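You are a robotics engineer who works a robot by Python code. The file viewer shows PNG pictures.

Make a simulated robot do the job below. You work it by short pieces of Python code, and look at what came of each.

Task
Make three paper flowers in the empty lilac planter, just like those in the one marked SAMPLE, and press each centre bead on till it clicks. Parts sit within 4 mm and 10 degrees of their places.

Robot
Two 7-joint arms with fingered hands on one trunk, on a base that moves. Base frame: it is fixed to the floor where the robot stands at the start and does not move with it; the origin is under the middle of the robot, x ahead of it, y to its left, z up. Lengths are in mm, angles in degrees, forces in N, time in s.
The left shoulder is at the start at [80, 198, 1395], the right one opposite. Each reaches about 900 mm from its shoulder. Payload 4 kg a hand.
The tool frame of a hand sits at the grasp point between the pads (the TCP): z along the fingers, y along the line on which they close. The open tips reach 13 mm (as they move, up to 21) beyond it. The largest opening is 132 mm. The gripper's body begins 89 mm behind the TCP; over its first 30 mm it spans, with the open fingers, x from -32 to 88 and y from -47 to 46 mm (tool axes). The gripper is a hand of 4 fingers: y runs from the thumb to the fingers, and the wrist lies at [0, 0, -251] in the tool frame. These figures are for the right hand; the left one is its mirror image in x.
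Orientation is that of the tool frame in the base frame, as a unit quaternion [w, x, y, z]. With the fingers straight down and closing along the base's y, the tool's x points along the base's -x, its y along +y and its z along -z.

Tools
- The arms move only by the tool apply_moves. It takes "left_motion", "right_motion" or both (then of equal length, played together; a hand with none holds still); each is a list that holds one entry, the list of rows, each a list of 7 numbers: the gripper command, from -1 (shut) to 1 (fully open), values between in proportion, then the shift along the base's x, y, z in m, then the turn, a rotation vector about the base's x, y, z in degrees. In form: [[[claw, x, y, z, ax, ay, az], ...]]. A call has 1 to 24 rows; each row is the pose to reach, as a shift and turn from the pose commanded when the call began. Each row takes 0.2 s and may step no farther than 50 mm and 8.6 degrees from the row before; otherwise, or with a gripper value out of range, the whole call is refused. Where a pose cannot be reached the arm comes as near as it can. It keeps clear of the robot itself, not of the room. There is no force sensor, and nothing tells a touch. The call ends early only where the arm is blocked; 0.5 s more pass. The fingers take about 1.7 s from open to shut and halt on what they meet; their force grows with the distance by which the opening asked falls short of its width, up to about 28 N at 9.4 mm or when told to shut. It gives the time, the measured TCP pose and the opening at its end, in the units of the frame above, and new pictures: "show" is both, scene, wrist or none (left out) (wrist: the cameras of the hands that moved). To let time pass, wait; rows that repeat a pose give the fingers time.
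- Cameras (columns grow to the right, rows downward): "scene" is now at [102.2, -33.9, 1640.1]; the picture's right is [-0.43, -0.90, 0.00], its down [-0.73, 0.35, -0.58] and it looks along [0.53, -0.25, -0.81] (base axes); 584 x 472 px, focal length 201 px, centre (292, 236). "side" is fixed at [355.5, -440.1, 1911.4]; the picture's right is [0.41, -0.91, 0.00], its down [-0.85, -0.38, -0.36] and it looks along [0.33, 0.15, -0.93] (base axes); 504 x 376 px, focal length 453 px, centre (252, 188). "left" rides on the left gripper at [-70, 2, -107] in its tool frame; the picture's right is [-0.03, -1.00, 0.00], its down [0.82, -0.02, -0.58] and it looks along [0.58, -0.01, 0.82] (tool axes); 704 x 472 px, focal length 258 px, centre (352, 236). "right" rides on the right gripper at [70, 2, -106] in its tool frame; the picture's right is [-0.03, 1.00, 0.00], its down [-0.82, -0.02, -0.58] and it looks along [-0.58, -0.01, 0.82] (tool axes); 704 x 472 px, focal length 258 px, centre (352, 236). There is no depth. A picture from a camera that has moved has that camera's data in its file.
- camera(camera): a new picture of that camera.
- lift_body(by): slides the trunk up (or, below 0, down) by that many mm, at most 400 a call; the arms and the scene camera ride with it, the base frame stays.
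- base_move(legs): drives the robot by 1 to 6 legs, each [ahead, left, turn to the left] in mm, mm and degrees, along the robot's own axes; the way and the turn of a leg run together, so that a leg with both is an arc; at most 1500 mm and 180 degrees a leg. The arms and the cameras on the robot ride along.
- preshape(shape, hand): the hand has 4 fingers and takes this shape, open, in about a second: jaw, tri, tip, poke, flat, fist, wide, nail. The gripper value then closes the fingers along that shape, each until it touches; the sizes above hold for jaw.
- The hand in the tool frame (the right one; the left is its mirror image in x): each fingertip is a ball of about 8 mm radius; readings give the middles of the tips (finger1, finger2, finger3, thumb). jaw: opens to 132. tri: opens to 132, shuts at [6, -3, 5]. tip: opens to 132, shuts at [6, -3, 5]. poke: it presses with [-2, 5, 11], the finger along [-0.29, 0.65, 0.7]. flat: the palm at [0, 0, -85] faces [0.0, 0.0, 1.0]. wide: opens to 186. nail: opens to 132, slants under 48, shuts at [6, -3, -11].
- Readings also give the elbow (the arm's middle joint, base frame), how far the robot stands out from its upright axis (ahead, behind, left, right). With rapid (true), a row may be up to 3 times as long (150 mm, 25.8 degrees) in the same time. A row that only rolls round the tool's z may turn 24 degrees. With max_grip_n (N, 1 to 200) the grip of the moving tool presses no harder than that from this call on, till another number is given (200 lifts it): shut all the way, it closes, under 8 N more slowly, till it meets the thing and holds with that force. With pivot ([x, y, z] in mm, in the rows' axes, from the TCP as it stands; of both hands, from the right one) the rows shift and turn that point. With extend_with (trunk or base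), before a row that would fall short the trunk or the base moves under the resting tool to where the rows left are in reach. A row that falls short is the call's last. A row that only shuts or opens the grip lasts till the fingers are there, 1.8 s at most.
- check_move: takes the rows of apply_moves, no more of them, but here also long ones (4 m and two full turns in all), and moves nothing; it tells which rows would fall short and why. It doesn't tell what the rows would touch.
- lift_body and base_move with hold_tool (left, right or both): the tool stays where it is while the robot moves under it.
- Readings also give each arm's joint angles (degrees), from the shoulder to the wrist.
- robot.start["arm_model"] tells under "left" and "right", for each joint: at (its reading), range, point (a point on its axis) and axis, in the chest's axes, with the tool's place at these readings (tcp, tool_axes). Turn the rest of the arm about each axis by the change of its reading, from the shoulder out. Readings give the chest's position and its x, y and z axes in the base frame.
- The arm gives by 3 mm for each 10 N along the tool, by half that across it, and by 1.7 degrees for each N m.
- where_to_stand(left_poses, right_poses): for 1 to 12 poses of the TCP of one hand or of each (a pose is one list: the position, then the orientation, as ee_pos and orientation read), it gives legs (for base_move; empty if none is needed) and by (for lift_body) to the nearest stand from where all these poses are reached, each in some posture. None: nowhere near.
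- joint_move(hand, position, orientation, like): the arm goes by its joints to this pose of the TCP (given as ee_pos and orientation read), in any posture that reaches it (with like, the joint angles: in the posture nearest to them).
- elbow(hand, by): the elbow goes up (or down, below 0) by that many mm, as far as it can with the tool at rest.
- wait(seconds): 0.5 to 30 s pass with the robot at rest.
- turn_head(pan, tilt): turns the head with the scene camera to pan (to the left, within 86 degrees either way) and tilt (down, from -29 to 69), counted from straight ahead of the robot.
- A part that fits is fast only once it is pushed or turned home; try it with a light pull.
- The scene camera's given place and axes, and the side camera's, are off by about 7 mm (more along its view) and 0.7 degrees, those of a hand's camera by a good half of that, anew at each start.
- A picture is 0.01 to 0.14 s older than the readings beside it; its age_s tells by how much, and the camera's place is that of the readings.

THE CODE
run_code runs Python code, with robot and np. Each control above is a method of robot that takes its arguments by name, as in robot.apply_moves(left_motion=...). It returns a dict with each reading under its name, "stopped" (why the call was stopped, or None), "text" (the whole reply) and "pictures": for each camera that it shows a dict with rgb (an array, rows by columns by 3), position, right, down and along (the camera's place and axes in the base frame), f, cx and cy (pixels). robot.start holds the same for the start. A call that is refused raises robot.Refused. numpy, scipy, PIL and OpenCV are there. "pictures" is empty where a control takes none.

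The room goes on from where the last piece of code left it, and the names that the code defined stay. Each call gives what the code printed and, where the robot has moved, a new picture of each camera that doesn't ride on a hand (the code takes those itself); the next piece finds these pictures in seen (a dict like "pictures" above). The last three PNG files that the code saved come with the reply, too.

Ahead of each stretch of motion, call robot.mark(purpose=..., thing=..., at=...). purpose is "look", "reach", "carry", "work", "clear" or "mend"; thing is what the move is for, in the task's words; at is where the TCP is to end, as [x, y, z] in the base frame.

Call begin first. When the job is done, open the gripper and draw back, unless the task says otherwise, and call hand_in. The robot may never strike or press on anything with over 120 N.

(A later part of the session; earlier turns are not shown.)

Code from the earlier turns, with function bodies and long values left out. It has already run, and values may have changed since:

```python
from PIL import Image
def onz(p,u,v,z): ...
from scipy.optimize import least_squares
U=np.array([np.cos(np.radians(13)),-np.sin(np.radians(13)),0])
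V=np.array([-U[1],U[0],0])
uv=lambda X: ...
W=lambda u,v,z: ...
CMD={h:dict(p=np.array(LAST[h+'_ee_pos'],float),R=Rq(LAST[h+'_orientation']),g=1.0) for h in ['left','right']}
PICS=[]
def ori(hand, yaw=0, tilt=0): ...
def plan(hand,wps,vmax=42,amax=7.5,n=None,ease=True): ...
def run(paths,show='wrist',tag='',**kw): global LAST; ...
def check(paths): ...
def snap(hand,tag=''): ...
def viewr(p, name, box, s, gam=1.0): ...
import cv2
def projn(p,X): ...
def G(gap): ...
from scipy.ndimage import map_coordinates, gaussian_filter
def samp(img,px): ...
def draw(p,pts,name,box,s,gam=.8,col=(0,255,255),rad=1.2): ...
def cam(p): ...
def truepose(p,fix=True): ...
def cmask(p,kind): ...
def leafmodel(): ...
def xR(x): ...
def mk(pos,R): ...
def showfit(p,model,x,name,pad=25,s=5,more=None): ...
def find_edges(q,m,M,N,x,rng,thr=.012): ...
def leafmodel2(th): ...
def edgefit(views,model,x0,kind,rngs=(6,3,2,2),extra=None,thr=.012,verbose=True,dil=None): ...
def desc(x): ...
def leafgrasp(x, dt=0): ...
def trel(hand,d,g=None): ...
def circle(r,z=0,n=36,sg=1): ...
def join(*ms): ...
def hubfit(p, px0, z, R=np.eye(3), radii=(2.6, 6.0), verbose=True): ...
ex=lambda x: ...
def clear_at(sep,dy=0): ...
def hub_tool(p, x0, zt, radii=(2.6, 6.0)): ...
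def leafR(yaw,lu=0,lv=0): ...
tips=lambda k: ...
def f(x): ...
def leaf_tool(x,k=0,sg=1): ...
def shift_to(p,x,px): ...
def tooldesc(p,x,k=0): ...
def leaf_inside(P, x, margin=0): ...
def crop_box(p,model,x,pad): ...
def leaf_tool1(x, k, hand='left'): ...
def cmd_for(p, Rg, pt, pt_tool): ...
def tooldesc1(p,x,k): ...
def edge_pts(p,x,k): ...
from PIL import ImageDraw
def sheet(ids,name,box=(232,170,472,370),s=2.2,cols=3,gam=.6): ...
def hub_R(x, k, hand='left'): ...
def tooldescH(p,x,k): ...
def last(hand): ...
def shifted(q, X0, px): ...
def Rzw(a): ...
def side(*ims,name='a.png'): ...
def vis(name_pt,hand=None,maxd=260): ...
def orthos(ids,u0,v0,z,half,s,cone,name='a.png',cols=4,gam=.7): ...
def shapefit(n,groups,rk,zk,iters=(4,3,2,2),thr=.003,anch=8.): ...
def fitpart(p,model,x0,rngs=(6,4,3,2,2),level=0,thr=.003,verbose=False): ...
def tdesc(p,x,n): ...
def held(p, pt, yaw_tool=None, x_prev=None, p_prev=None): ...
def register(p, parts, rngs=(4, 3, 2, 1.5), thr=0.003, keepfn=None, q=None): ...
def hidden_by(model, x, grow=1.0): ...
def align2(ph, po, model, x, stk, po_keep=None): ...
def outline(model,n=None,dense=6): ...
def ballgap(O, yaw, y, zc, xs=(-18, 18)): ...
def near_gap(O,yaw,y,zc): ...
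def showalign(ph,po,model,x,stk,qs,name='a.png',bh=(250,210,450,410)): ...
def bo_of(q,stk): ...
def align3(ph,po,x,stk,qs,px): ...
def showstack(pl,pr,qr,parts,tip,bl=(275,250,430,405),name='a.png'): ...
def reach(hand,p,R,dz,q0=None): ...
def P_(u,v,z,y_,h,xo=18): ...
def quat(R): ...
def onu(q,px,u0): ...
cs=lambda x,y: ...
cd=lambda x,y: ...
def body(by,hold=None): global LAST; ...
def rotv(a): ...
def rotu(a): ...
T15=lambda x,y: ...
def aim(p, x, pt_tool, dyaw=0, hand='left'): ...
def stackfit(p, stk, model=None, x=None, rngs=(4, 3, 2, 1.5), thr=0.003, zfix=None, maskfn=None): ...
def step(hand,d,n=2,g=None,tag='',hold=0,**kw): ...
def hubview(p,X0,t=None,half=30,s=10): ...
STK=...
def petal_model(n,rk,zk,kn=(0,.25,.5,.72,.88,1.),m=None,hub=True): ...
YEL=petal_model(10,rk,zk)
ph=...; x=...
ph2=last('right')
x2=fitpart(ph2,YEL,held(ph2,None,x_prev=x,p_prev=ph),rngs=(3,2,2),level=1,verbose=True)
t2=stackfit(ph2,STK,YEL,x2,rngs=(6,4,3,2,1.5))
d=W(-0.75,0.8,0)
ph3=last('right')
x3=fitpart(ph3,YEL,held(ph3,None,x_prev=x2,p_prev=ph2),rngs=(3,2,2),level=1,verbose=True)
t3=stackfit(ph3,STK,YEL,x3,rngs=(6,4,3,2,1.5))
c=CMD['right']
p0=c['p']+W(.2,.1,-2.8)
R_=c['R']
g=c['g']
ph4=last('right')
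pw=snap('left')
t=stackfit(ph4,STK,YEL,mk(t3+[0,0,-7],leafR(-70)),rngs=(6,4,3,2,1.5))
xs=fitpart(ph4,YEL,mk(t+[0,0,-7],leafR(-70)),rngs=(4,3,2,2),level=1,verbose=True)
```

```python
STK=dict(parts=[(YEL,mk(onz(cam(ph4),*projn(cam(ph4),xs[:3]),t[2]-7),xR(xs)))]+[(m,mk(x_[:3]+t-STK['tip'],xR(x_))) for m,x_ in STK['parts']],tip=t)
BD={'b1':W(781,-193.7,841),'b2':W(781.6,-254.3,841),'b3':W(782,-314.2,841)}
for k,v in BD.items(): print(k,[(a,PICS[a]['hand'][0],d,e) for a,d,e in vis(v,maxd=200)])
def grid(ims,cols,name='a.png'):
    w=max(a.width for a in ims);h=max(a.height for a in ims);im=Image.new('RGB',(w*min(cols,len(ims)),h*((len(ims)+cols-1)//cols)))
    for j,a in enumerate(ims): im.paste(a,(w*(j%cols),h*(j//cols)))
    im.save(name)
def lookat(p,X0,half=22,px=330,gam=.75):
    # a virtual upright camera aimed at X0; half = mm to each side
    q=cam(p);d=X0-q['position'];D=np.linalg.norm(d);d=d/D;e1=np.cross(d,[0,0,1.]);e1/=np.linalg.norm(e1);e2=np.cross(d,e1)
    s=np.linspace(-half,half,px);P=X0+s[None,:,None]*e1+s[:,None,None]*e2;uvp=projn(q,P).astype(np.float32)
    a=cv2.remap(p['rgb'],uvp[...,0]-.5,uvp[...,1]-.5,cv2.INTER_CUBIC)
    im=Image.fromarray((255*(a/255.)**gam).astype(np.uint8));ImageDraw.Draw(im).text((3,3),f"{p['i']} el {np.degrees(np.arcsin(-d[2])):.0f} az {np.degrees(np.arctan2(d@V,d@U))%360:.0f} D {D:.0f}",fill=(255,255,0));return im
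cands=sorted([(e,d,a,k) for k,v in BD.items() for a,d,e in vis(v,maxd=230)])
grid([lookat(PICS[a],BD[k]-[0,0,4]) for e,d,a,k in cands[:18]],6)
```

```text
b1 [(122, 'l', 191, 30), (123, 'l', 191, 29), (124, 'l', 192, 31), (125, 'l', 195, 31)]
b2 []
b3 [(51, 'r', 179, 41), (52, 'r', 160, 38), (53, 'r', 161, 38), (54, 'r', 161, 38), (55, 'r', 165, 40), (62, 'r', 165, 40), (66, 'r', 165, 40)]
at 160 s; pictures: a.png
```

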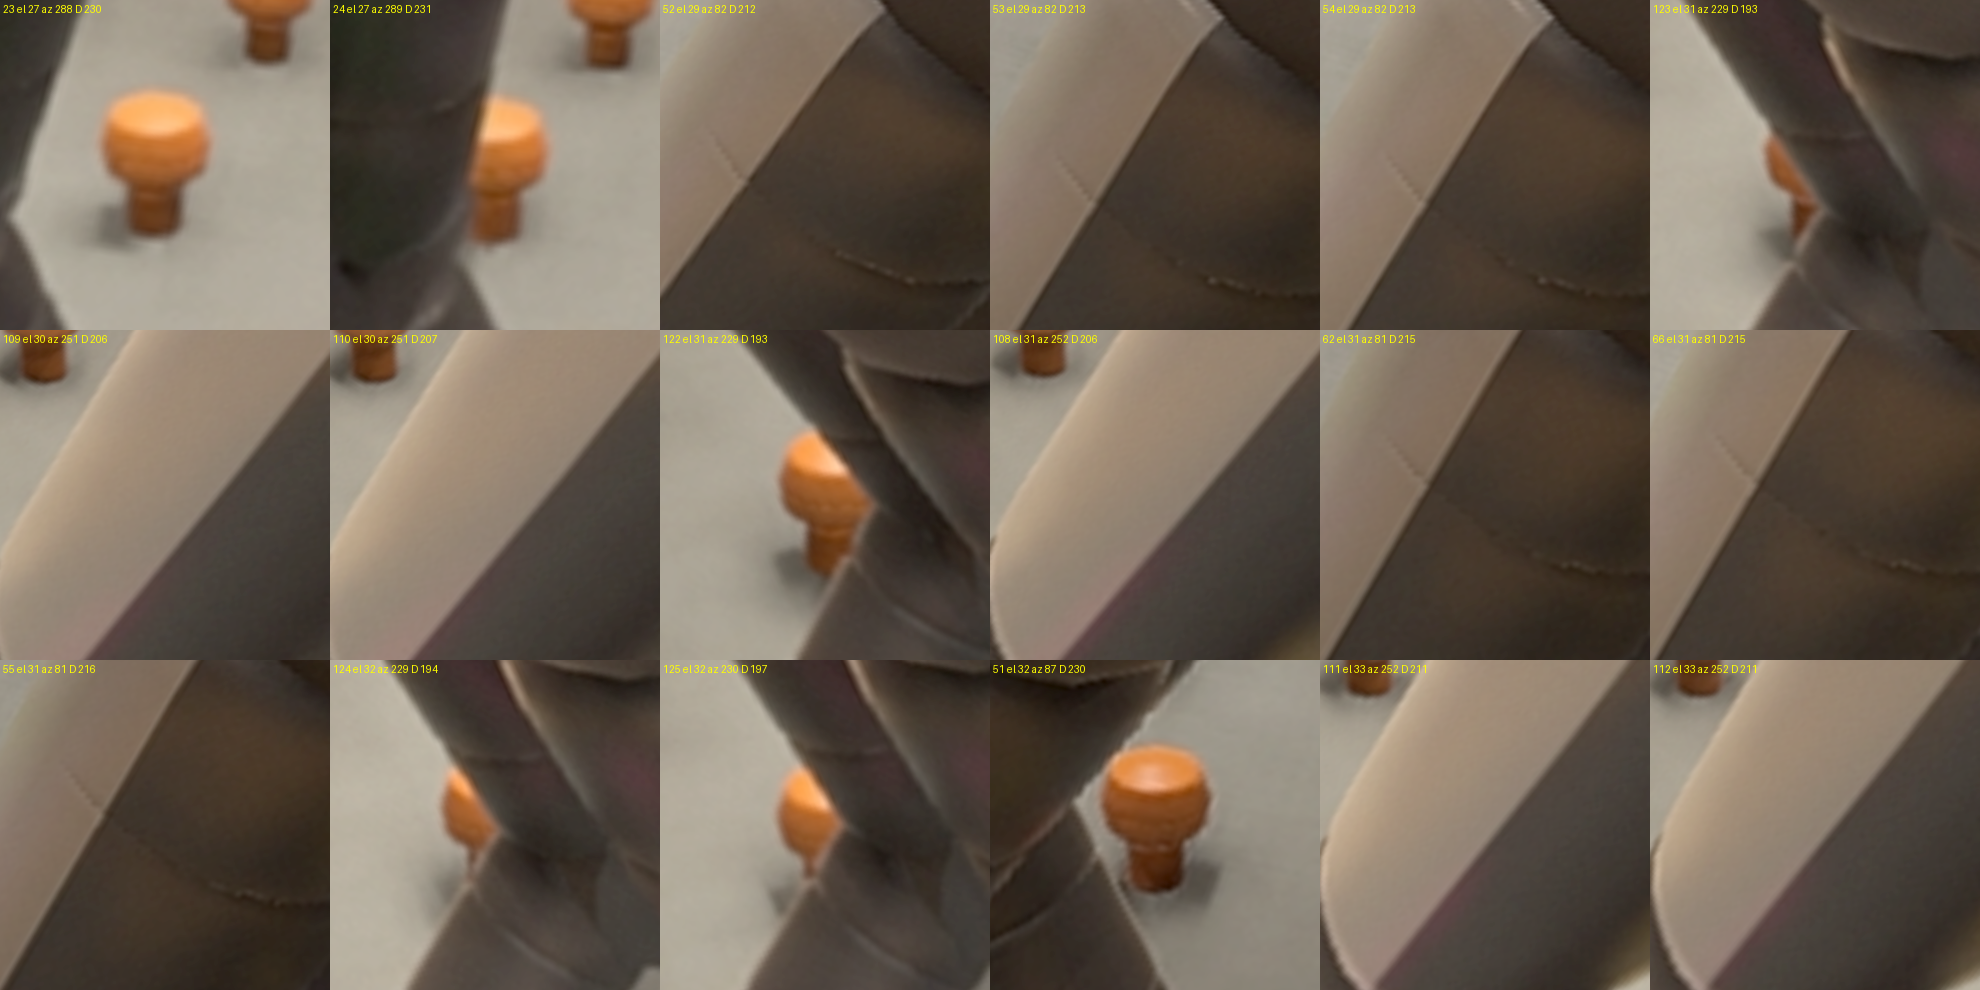

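```python
ims=[lookat(PICS[23],BD['b1']-[0,0,4],14,480),lookat(PICS[51],BD['b2']-[0,0,4],14,480),lookat(PICS[55],BD['b3']-[0,0,4],14,480),lookat(PICS[52],BD['b3']-[0,0,4],14,480)]
low=sorted([(e,d,a,k) for k,v in BD.items() for a,d,e in vis(v,maxd=330)])[:40];print(low)
ims+=[lookat(PICS[a],BD[k]-[0,0,4],14,480) for e,d,a,k in low[:8]]
grid(ims,4)
```

```text
[(19, 270, 92, 'b1'), (20, 270, 93, 'b1'), (20, 270, 94, 'b1'), (20, 330, 91, 'b2'), (21, 282, 23, 'b2'), (21, 283, 24, 'b2'), (21, 329, 95, 'b2'), (22, 264, 52, 'b1'), (22, 265, 53, 'b1'), (22, 265, 54, 'b1'), (22, 312, 29, 'b3'), (22, 313, 30, 'b3'), (23, 256, 108, 'b2'), (23, 257, 109, 'b2'), (23, 257, 110, 'b2'), (24, 235, 122, 'b2'), (24, 235, 123, 'b2'), (24, 267, 55, 'b1'), (24, 267, 62, 'b1'), (24, 267, 66, 'b1'), (24, 280, 95, 'b1'), (24, 281, 51, 'b1'), (24, 281, 91, 'b1'), (24, 290, 22, 'b2'), (24, 293, 121, 'b3'), (25, 235, 124, 'b2'), (25, 238, 125, 'b2'), (25, 260, 111, 'b2'), (25, 260, 112, 'b2'), (25, 263, 107, 'b2'), (26, 228, 23, 'b1'), (26, 229, 24, 'b1'), (26, 293, 25, 'b2'), (26, 293, 27, 'b2'), (27, 258, 29, 'b2'), (27, 259, 30, 'b2'), (28, 210, 52, 'b2'), (28, 211, 53, 'b2'), (28, 211, 54, 'b2'), (29, 191, 123, 'b1')]
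at 160 s; pictures: a.png
```

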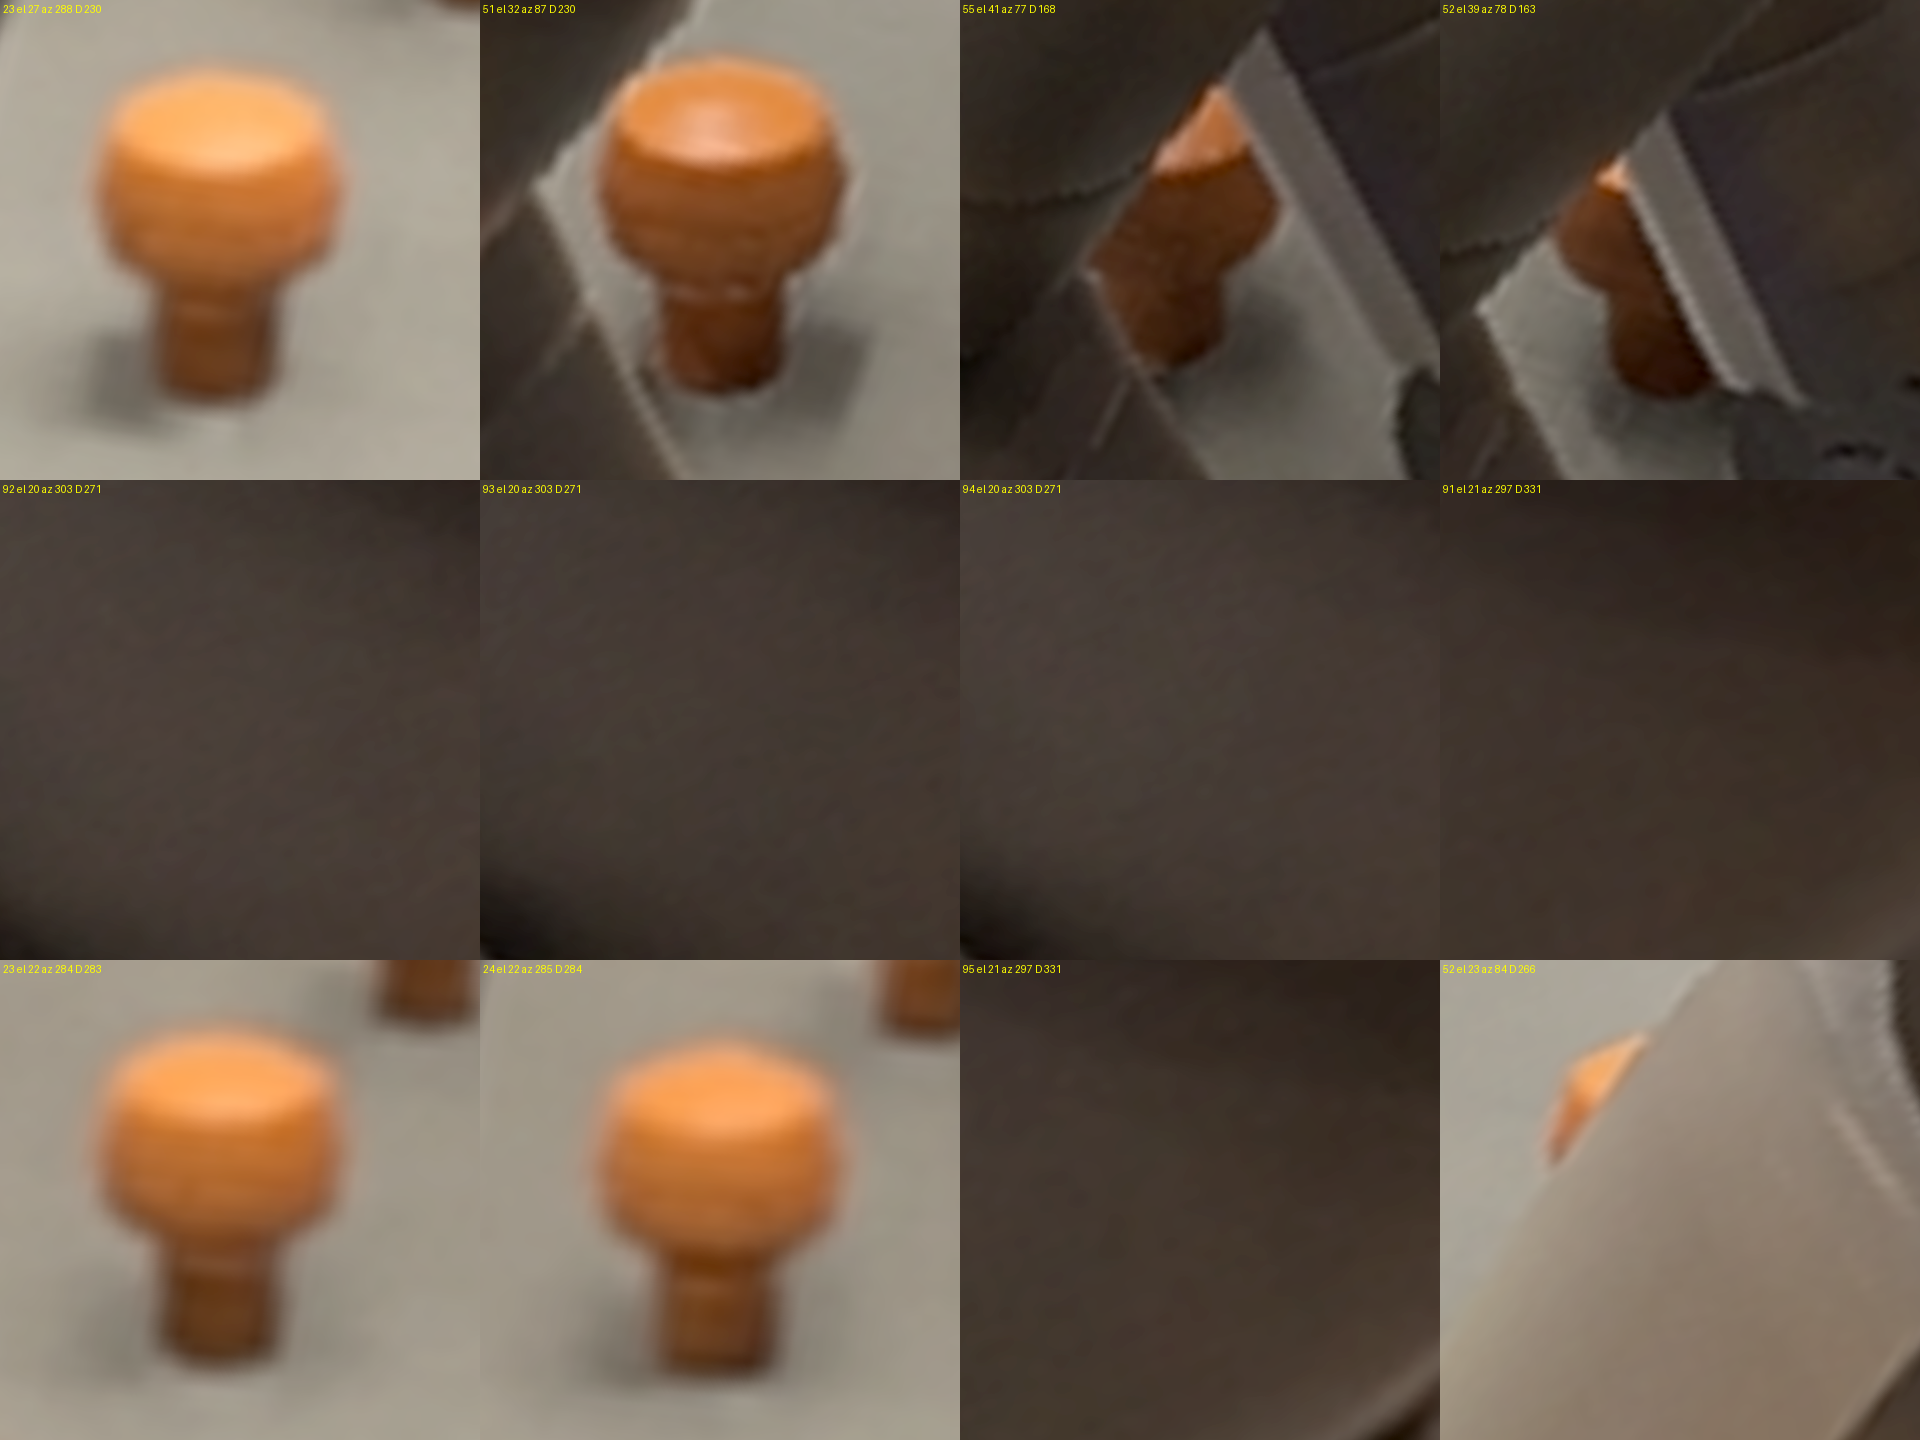

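```python
print([(p['i'],p['hand'][0],p['tag']) for p in PICS[76:92]])
ims=[]
for p in PICS[76:90]:
    if p['hand']=='left':
        tp,Rt=truepose(p);ims.append(hubview(p,tp+Rt@np.array([-18.3,0,-4.4]),tp+Rt@np.array([-18.3,0,-4.4]),24,8))
tp,Rt=truepose(ph4)
tips=ph4['tips'];print(tips)
far=tp+Rt@np.array([-18,0,-8.])
ims2=[lookat(pw,far,30,760)]
grid(ims,5,'a.png');grid(ims2,1,'b.png')
```

```text
[(76, 'r', ''), (77, 'l', 'l1c hover'), (78, 'l', 'l1d hover'), (79, 'l', 'l1d down'), (80, 'l', 'l1d close'), (81, 'l', 'l1d lift'), (82, 'l', 'l1 beside'), (83, 'r', 'l1 beside'), (84, 'l', 'l1 enter'), (85, 'r', 'l1 enter'), (86, 'l', 'l1 on'), (87, 'r', 'l1 on'), (88, 'l', 'l1 low'), (89, 'l', 'l1 released'), (90, 'r', 'l1 released'), (91, 'l', 'wL hover')]
[[ 17.8  21.1  -9.3]
 [-17.2  20.2 -11.2]
 [-17.8 -20.3 -11.3]
 [ 18.1 -20.8 -11.8]]
at 160 s; pictures: a.png, b.png
```

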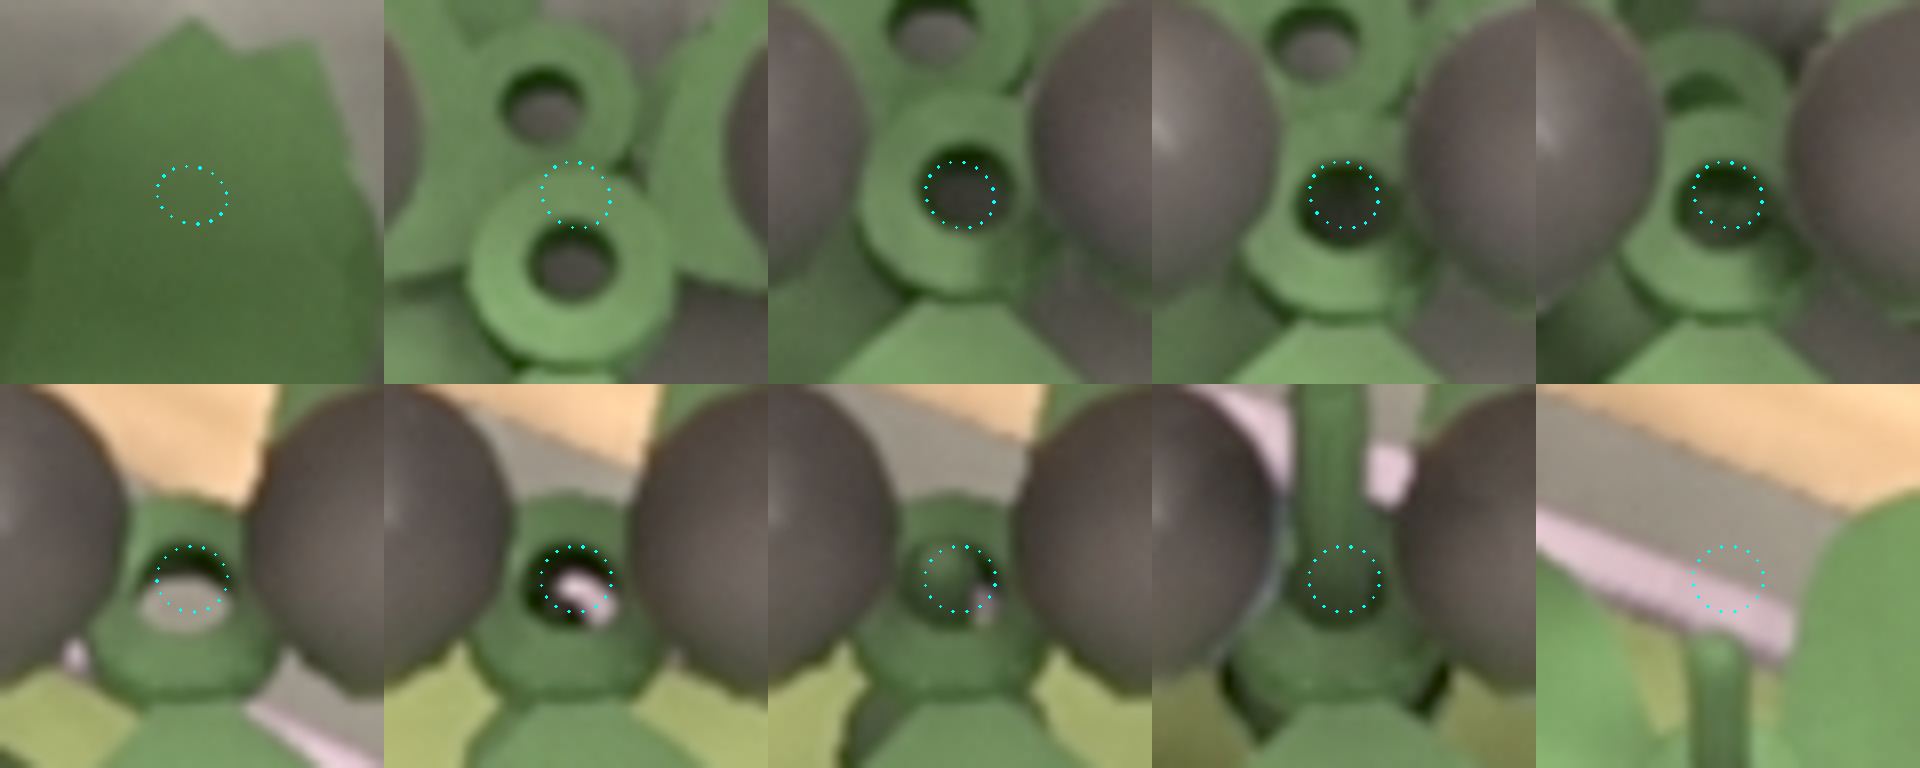

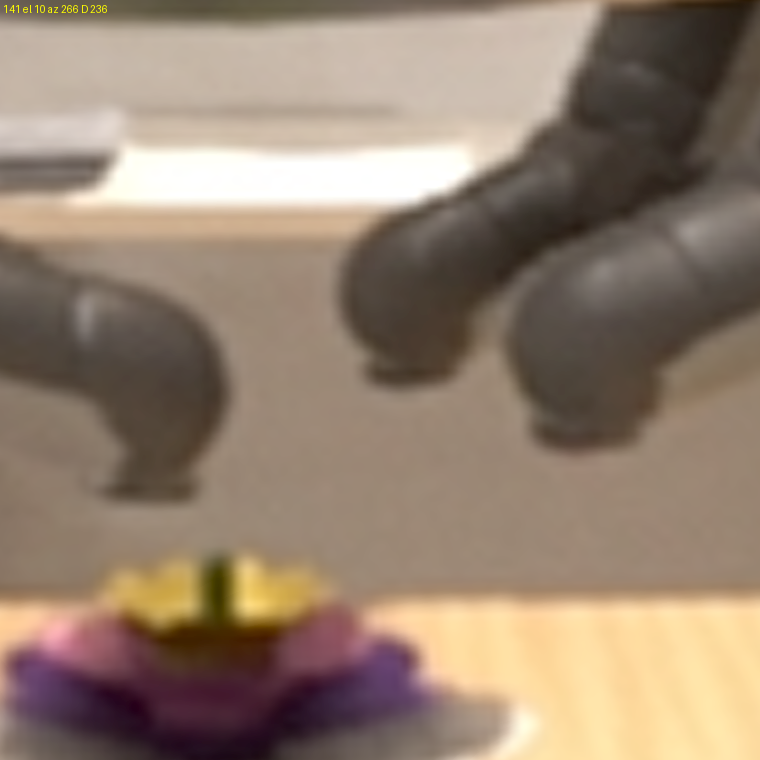

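```python
BPROF=[(6.1,0),(6.75,-2),(7.05,-4.1),(6.75,-6.2),(6.1,-8.2)];BL=17.
def bead_model(p,x,neck=True,maskfn=None):
    q=cam(p);cs=[circle(r_,z_,48) for r_,z_ in BPROF];M,N=join(*cs);px=projn(q,M@xR(x).T+x[:3])
    hull=cv2.convexHull(px.astype(np.float32));dist=lambda P:np.array([cv2.pointPolygonTest(hull,(float(a),float(b_)),True) for a,b_ in P])
    k=dist(px)<.06;k[:48]=True;M,N=M[k],N[k]
    if neck:
        Mn,Nn=circle(3.7,-BL,32);P=Mn@xR(x).T+x[:3];k=(dist(projn(q,P))<-1)&(((Nn@xR(x).T)*(P-q['position'])).sum(1)<5)
        M=np.vstack([M,Mn[k]]);N=np.vstack([N,Nn[k]])
    if maskfn is not None: k=maskfn(M@xR(x).T+x[:3]);M,N=M[k],N[k]
    return M,N
def not_behind_tips(p,r=8.3):
    tp,Rt=truepose(p);o=cam(p)['position'];C=p['tips']@Rt.T+tp
    def fn(P):
        d=P-o;d/=np.linalg.norm(d,axis=1)[:,None];k=np.ones(len(P),bool)
        for c in C: k&=np.linalg.norm(np.cross(d,c-o),axis=1)>r
        return k
    return fn
def fitbead(p,x,zfix=None,level=0,rngs=(5,3,2,1.5),neck=True,verbose=True,thr=.003):
    x=np.array(x,float);R0_=xR(x)
    for rng in rngs:
        m=bead_model(p,x,neck,not_behind_tips(p))
        ex=lambda v:np.r_[(level+.02)*(xR(v)[:,2]-R0_[:,2])[:2]*57.3,10*(xR(v)[:,0]@R0_[:,1]),0 if zfix is None else 3*(v[2]-zfix)]
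        x=edgefit([p],m,x,'rgb',rngs=(rng,),thr=thr,extra=ex,verbose=verbose and rng==rngs[-1],dil={'left':0,'right':0})
    return x,m
def bdesc(p,x):
    tp,Rt=truepose(p);nz=Rt.T@xR(x)[:,2]
    return f"top in tool {np.round(Rt.T@(x[:3]-tp),2).tolist()} tilt x,y {np.round(np.degrees(np.arcsin(nz[:2])),1).tolist()} neck end {uv(x[:3]-BL*xR(x)[:,2])}"
Rg=ori('right',110,0)
pc,Rc=cmd_for(ph4,Rg,W(781,-193.7,844),(18.2,0,14))
pr_=plan('right',[(W(740,-163,948),Rc,G(24)),(pc,Rc,G(24))],vmax=36)
r=check({'right':pr_+[(pc-[0,0,20],Rc,G(24))]})
if 'every row is in reach' in r['text']:
    robot.mark(purpose='reach',thing='orange centre bead',at=[float(a) for a in pc-[0,0,20]])
    run({'right':pr_},tag='b1 hover')
    p=last('right');xb,m=fitbead(p,mk(W(781,-193.7,845),leafR(0)),level=2,rngs=(9,5,3,2,1.5));print(bdesc(p,xb))
    side(showfit(p,m,xb,None,pad=25,s=9),viewr(p,None,(152,120,552,440),2.3,.8))
```

```text
8 rows: every row is in reach
right fingertips at the last pose, as now bent (base frame): [[696.0, -368.0, 847.0], [693.0, -332.0, 848.0], [733.0, -327.0, 848.0], [738.0, -363.0, 848.0]]
right t 162.4 uvz [ 776.6 -177.2  858.2] err [ 3.5 -0.3  4.5] rot [0.17, -0.17, -0.05] gap 24.8 q [-15.3, 27.1, 10.7, 54.7, 143.1, 112.9, -41.0] chest 1392.1
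fit n [99] med 0.3 hub [ 781.4 -195.9  850. ] lean u,v [-0.1, -0.1] yaw 0.0
top in tool [19.69, 0.52, 7.88] tilt x,y [0.0, 0.1] neck end [ 781.4 -195.9  833. ]
at 162 s; pictures: scene, side, a.png
```

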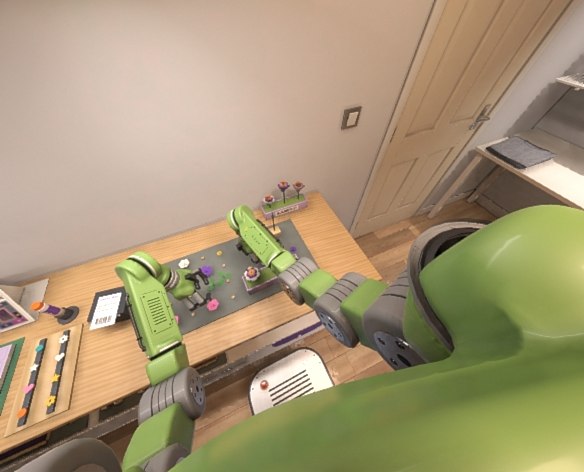

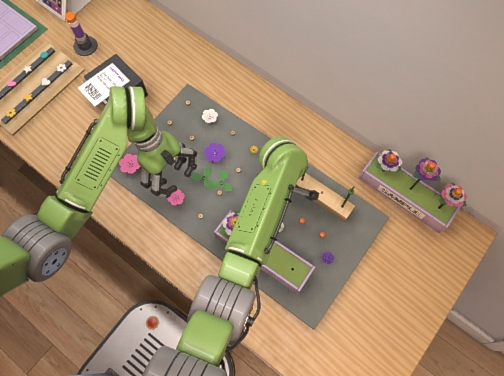

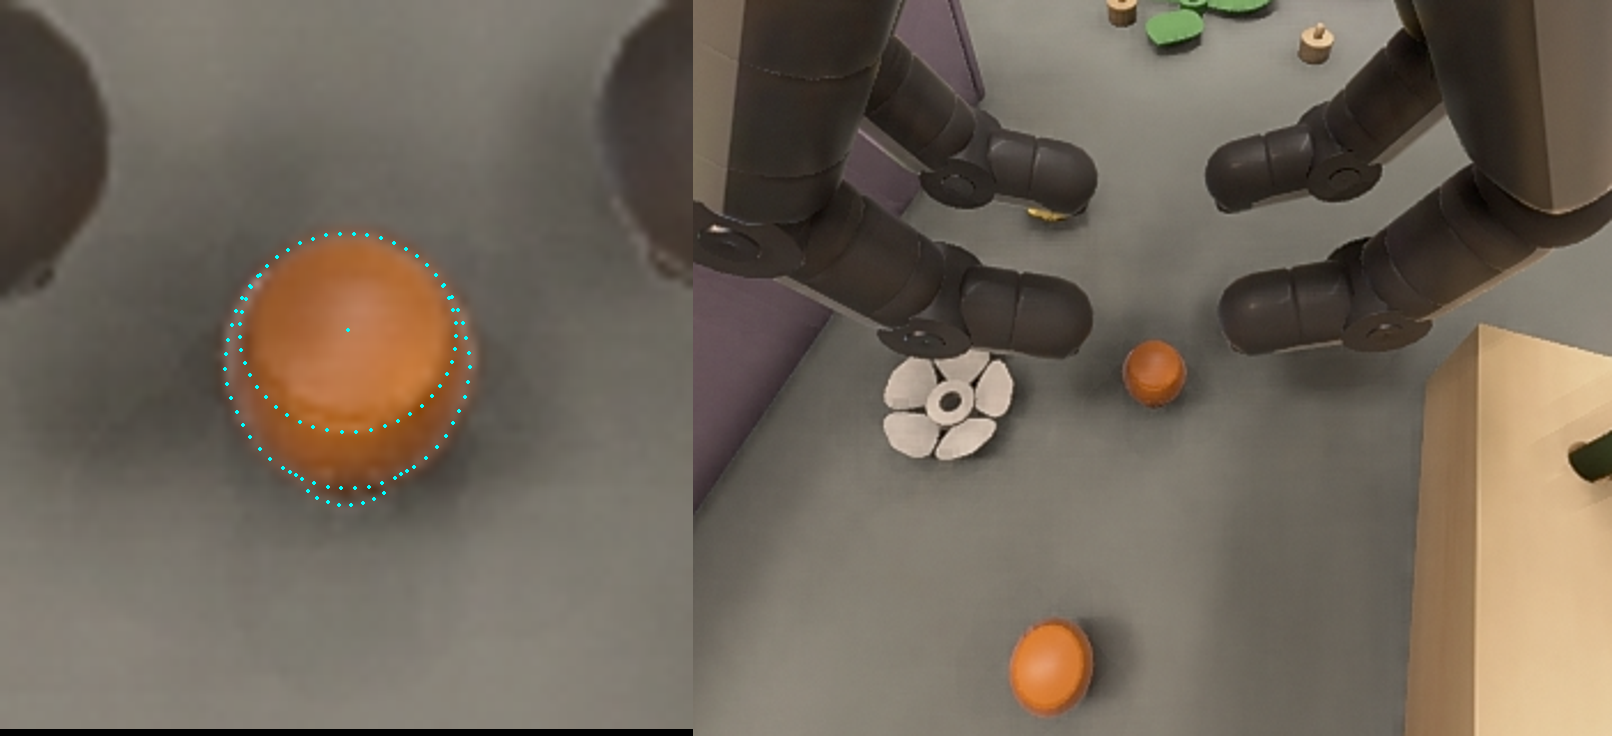

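```python
pw=snap('left')
def bead_pts(par):
    R,rt,H,L,rn,dome=par
    prof=[(rt,0),(R-(R-rt)*.25,-H/4),(R,-H/2),(R-(R-rt)*.25,-3*H/4),(rt,-H),(rt*.6,dome*.64),(rt*.2,dome*.96)]
    return prof,[(rn,-H),(rn,-L)]
def sil_res(q,X0,par,P,R_=np.eye(3)):
    # signed distance of picture points P from the bead's outline
    out=[]
    for prof in bead_pts(par):
        M=np.vstack([circle(r_,z_,72)[0] for r_,z_ in prof])@R_.T+X0;h=cv2.convexHull(projn(q,M).astype(np.float32))
        out.append([-cv2.pointPolygonTest(h,(float(a),float(b_)),True) for a,b_ in P])
    return np.min(out,0)
from skimage import measure as _m
```

```text
Traceback (most recent call last):
  File "code178", line 13, in <module>
    from skimage import measure as _m
ModuleNotFoundError: No module named 'skimage'
at 162 s; pictures: none, as the robot has not moved
```

```python
def orange_outline(p,X0,nr=72,rmax=16):
    # sub-pixel outline of the orange blob around X0, by rays from its middle
    q=cam(p);c=projn(q,X0);k=q['f']/((X0-q['position'])@q['along'])
    a=p['rgb'].astype(float)/255;m=(a[...,0]-a[...,2])/(a.sum(2)+.05);m=gaussian_filter(m,.4)
    t=np.linspace(0,2*np.pi,nr,endpoint=False);d=np.c_[np.cos(t),np.sin(t)];s=np.arange(1,rmax*k,.1)
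    pr=samp(m,c+s[None,:,None]*d[:,None]);P=[]
    for j in range(nr):
        lo=np.where(pr[j]<.17)[0]
        if len(lo)==0 or lo[0]<5: continue
        i=lo[0];a0=pr[j,max(0,i-25)];a1=pr[j,min(len(s)-1,i+15)];th=(a0+a1)/2;i2=np.where(pr[j,max(0,i-25):]<th)[0]
        if len(i2): P.append(c+s[max(0,i-25)+i2[0]]*d[j])
    return np.array(P)
pb=last('right')
obs=[(PICS[23],0),(pb,0),(pb,1),(PICS[51],1),(PICS[23],1)]
cen=[W(781,-193.7,840),W(781.6,-254.3,840)]
Ps=[orange_outline(p_,cen[k]) for p_,k in obs]
def f(v):
    par=v[:6];e=[]
    for j,((p_,k),P) in enumerate(zip(obs,Ps)):
        X0=W(v[6+2*j],v[7+2*j],827+par[3]);e.append(sil_res(cam(p_),X0,par,P))
    return np.r_[np.concatenate(e),(par[5]-.5)*.3]
v0=np.r_[7.1,6,8.2,17,3.7,.5,np.concatenate([uv(cen[k])[:2] for _,k in obs])]
s=least_squares(f,v0,loss='cauchy',f_scale=.3,diff_step=None,x_scale=1.,jac=lambda v:np.stack([(f(v+.03*e)-f(v-.03*e))/.06 for e in np.eye(len(v))],1),max_nfev=25)
print(np.round(s.x[:6],2).tolist(),np.round(s.x[6:].reshape(-1,2),1).tolist(),np.median(np.abs(s.fun)))
ims=[]
for j,((p_,k),P) in enumerate(zip(obs,Ps)):
    c=np.array([704,472])-projn(cam(p_),cen[k]);ims.append(draw(p_,P,None,(int(c[0])-24,int(c[1])-24,int(c[0])+24,int(c[1])+24),8,.7))
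grid(ims+[lookat(pw,cen[0],30,384)],3)
```

```text
[7.22, 6.12, 8.2, 16.92, 3.55, 0.5] [[782.9, -195.3], [780.8, -193.3], [780.9, -253.8], [781.8, -251.6], [783.4, -257.1]] 0.173062162849939
at 162 s; pictures: a.png
```

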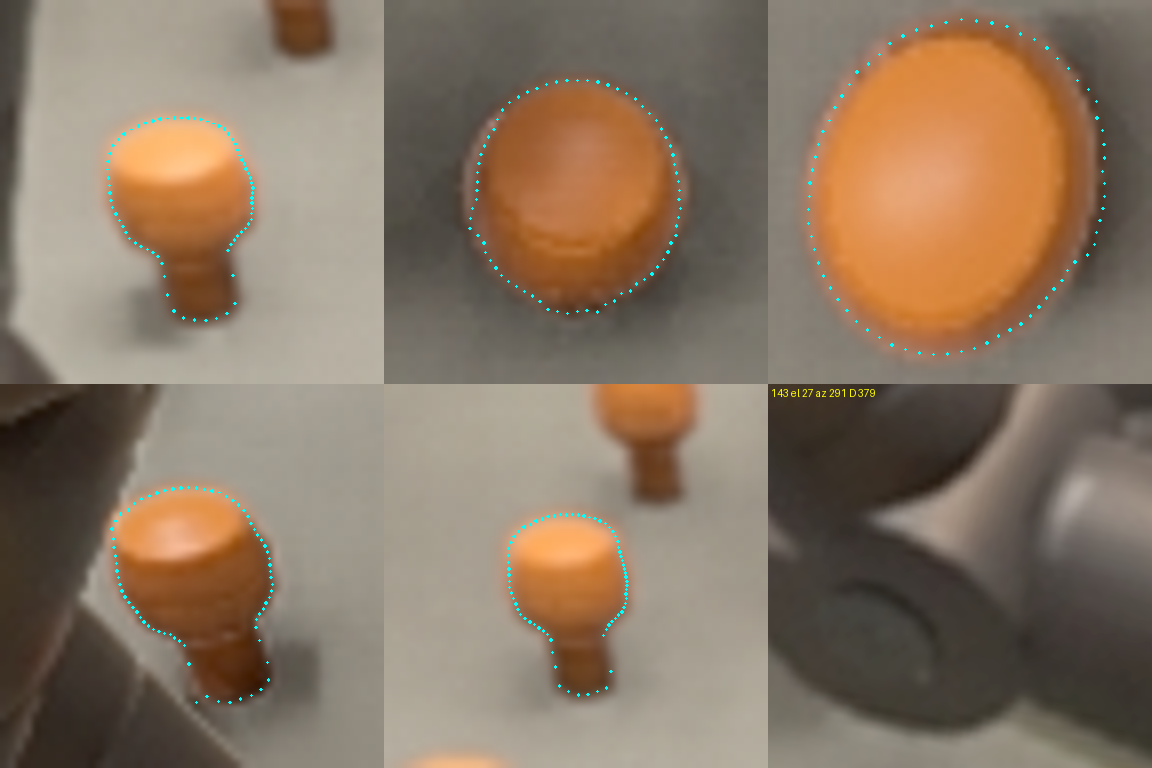

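```python
BPROF=[(6.1,0),(7.0,-2.05),(7.3,-4.1),(7.0,-6.15),(6.1,-8.2)]
def bead_model(p,x,neck=True,maskfn=None):
    q=cam(p);cs=[circle(r_,z_,48) for r_,z_ in BPROF];M,N=join(*cs);px=projn(q,M@xR(x).T+x[:3])
    hull=cv2.convexHull(px.astype(np.float32));dist=lambda P:np.array([cv2.pointPolygonTest(hull,(float(a),float(b_)),True) for a,b_ in P])
    k=dist(px)<.06;M,N=M[k],N[k]
    Mt,Nt=circle(5.6,.1,32);k=((Nt@xR(x).T)*(Mt@xR(x).T+x[:3]-q['position'])).sum(1)<-15;M=np.vstack([M,Mt[k]]);N=np.vstack([N,Nt[k]])
    if neck:
        Mn,Nn=circle(3.6,-BL,32);P=Mn@xR(x).T+x[:3];k=(dist(projn(q,P))<-1)&(((Nn@xR(x).T)*(P-q['position'])).sum(1)<5)
        M=np.vstack([M,Mn[k]]);N=np.vstack([N,Nn[k]])
    if maskfn is not None: k=maskfn(M@xR(x).T+x[:3]);M,N=M[k],N[k]
    return M,N
xb,m=fitbead(pb,mk(W(781,-193.8,845),leafR(0)),zfix=845,level=2,rngs=(3,2,1.5));print(bdesc(pb,xb))
xb2,m2=fitbead(pb,xb,level=2,rngs=(2,1.5));print(bdesc(pb,xb2))
im0=showfit(pb,m,xb,None,pad=15,s=9)
pc,Rc=aim(pb,xb,(18.0,-.2,-5.8),hand='right')
run({'right':plan('right',[(pc+[0,0,8],Rc,G(22)),(pc,Rc,G(21))],n=3,ease=False)},tag='b1 down')
p=last('right');xb,m=fitbead(p,xb,zfix=845,level=2,rngs=(5,3,2,1.5));print(bdesc(p,xb),p['tips'].tolist())
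xb2,m2=fitbead(p,xb,level=2,rngs=(2,1.5));print(bdesc(p,xb2))
side(im0,showfit(p,m,xb,None,pad=25,s=9))
```

```text
fit n [75] med 0.2 hub [ 781.1 -194.8  847.4] lean u,v [0.0, -0.0] yaw -0.0
top in tool [18.55, 0.36, 10.45] tilt x,y [-0.0, -0.0] neck end [ 781.1 -194.8  830.4]
fit n [75] med 0.2 hub [ 781.2 -194.9  847.7] lean u,v [0.1, -0.1] yaw -0.0
top in tool [18.72, 0.37, 10.1] tilt x,y [0.0, -0.1] neck end [ 781.1 -194.9  830.7]
right t 163.5 uvz [ 774.1 -177.9  840.6] err [ 1.4 -0.3  3.2] rot [0.24, -0.09, -0.05] gap 20.3 q [-15.3, 28.0, 8.7, 53.1, 145.1, 109.0, -39.0] chest 1392.1
fit n [83] med 0.18 hub [ 782.2 -195.2  849.1] lean u,v [0.3, -1.1] yaw -0.0
top in tool [19.13, -1.49, -6.97] tilt x,y [0.9, 0.1] neck end [ 782.1 -194.9  832.1] [[17.6, 18.9, -10.8], [-17.5, 18.0, -10.1], [-18.1, -18.6, -9.6], [17.4, -19.0, -10.7]]
fit n [81] med 0.15 hub [ 782.2 -195.3  849.2] lean u,v [0.3, -1.2] yaw -0.0
top in tool [19.17, -1.48, -7.03] tilt x,y [1.1, 0.1] neck end [ 782.1 -194.9  832.2]
at 163 s; pictures: scene, side, a.png
```

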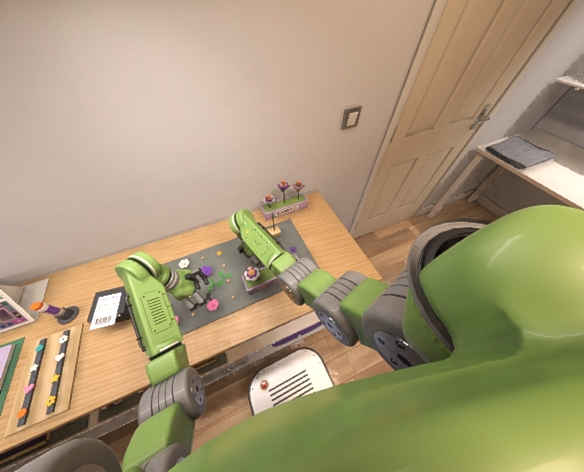

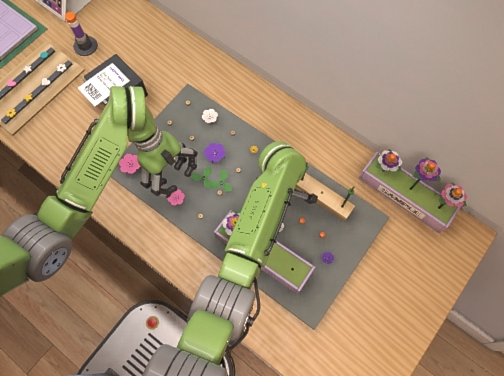

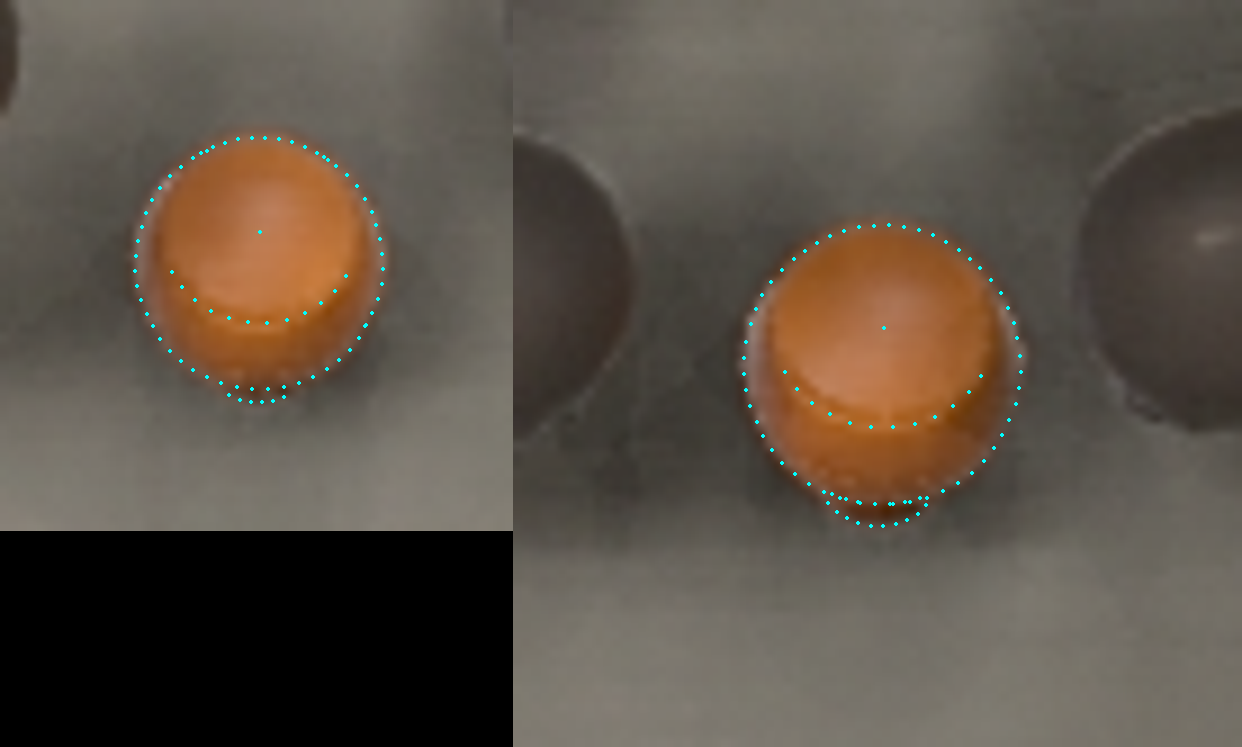

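```python
BPROF=[(r_*7.5/7.3,z_) for r_,z_ in BPROF]
step('right',CMD['right']['R']@np.array([0,-1.3,2.5]),n=2,g=G(14.5),tag='b1 near',hold=1)
p=last('right');xb,m=fitbead(p,mk(xb[:3]-[0,0,3]+W(-.5,1.4,0),leafR(0)),level=2,rngs=(5,3,2,1.5));print(bdesc(p,xb),p['tips'].tolist())
side(showfit(p,m,xb,None,pad=25,s=9))
```

```text
right t 164.6 uvz [ 775.2 -177.3  837.6] err [ 1.4 -0.1  2.7] rot [0.24, -0.09, -0.05] gap 12.4 q [-15.2, 28.8, 8.0, 52.1, 145.7, 107.7, -38.5] chest 1392.1
fit n [76] med 0.22 hub [ 781.2 -194.9  846.9] lean u,v [0.2, -0.1] yaw -0.0
top in tool [17.24, -0.1, -8.14] tilt x,y [0.1, -0.0] neck end [ 781.1 -194.8  829.9] [[18.0, 13.6, -10.9], [-17.5, 15.0, -10.9], [-18.6, -14.0, -10.9], [18.0, -15.2, -10.1]]
at 165 s; pictures: scene, side, a.png
```

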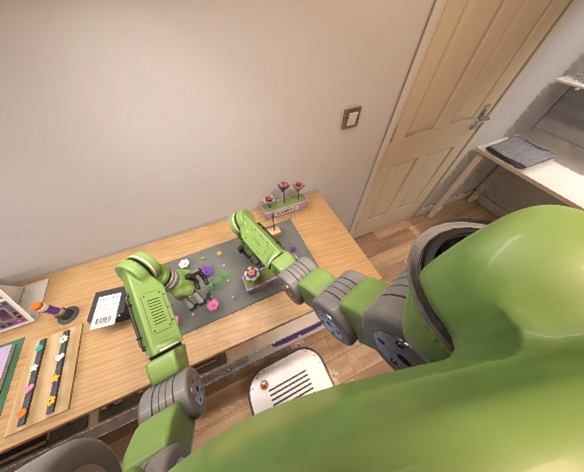

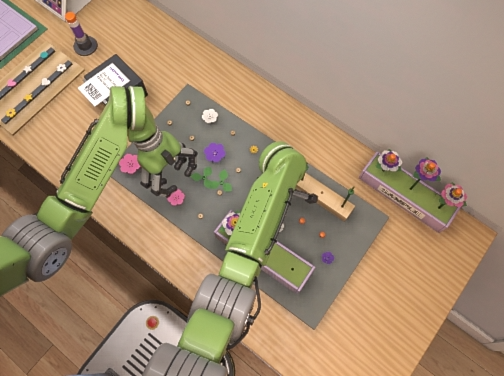

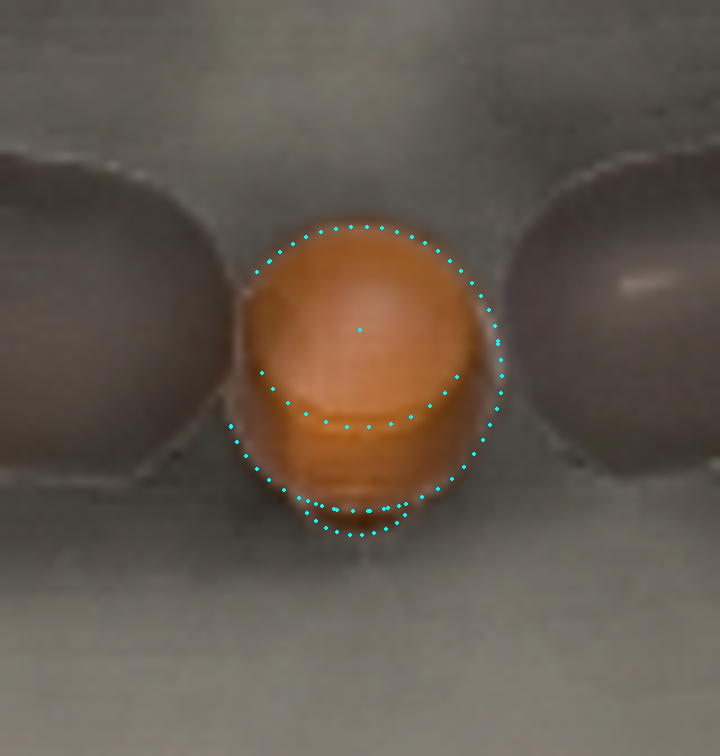

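```python
c=CMD['right'];p0=c['p']+c['R']@np.array([-1.0,0.1,0]);R_=c['R']
run({'right':[(p0,R_,c['g']),(p0,R_,c['g']),(p0,R_,-1)]+[(p0,R_,-1)]*3},tag='b1 close',max_grip_n=1.5)
p=last('right');xb,m=fitbead(p,xb,level=.1,rngs=(4,3,2,1.5));print(bdesc(p,xb),p['tips'].tolist())
side(showfit(p,m,xb,None,pad=25,s=9),hubview(p,xb[:3],None,40,9))
```

```text
right t 166.2 uvz [ 776.  -177.9  837.8] err [ 2.6 -1.6  2.9] rot [0.24, -0.09, -0.05] gap 3.8 q [-15.3, 28.9, 8.0, 52.0, 145.6, 107.7, -38.4] chest 1392.1
fit n [55] med 0.19 hub [ 782.7 -193.7  845.6] lean u,v [6.3, 0.1] yaw 0.1
top in tool [18.22, -0.21, -7.86] tilt x,y [2.0, -5.8] neck end [ 780.8 -193.7  828.7] [[18.0, 12.2, -9.6], [-18.3, 7.4, -10.4], [-18.0, -6.9, -10.9], [17.8, -12.2, -9.7]]
at 166 s; pictures: scene, side, a.png
```

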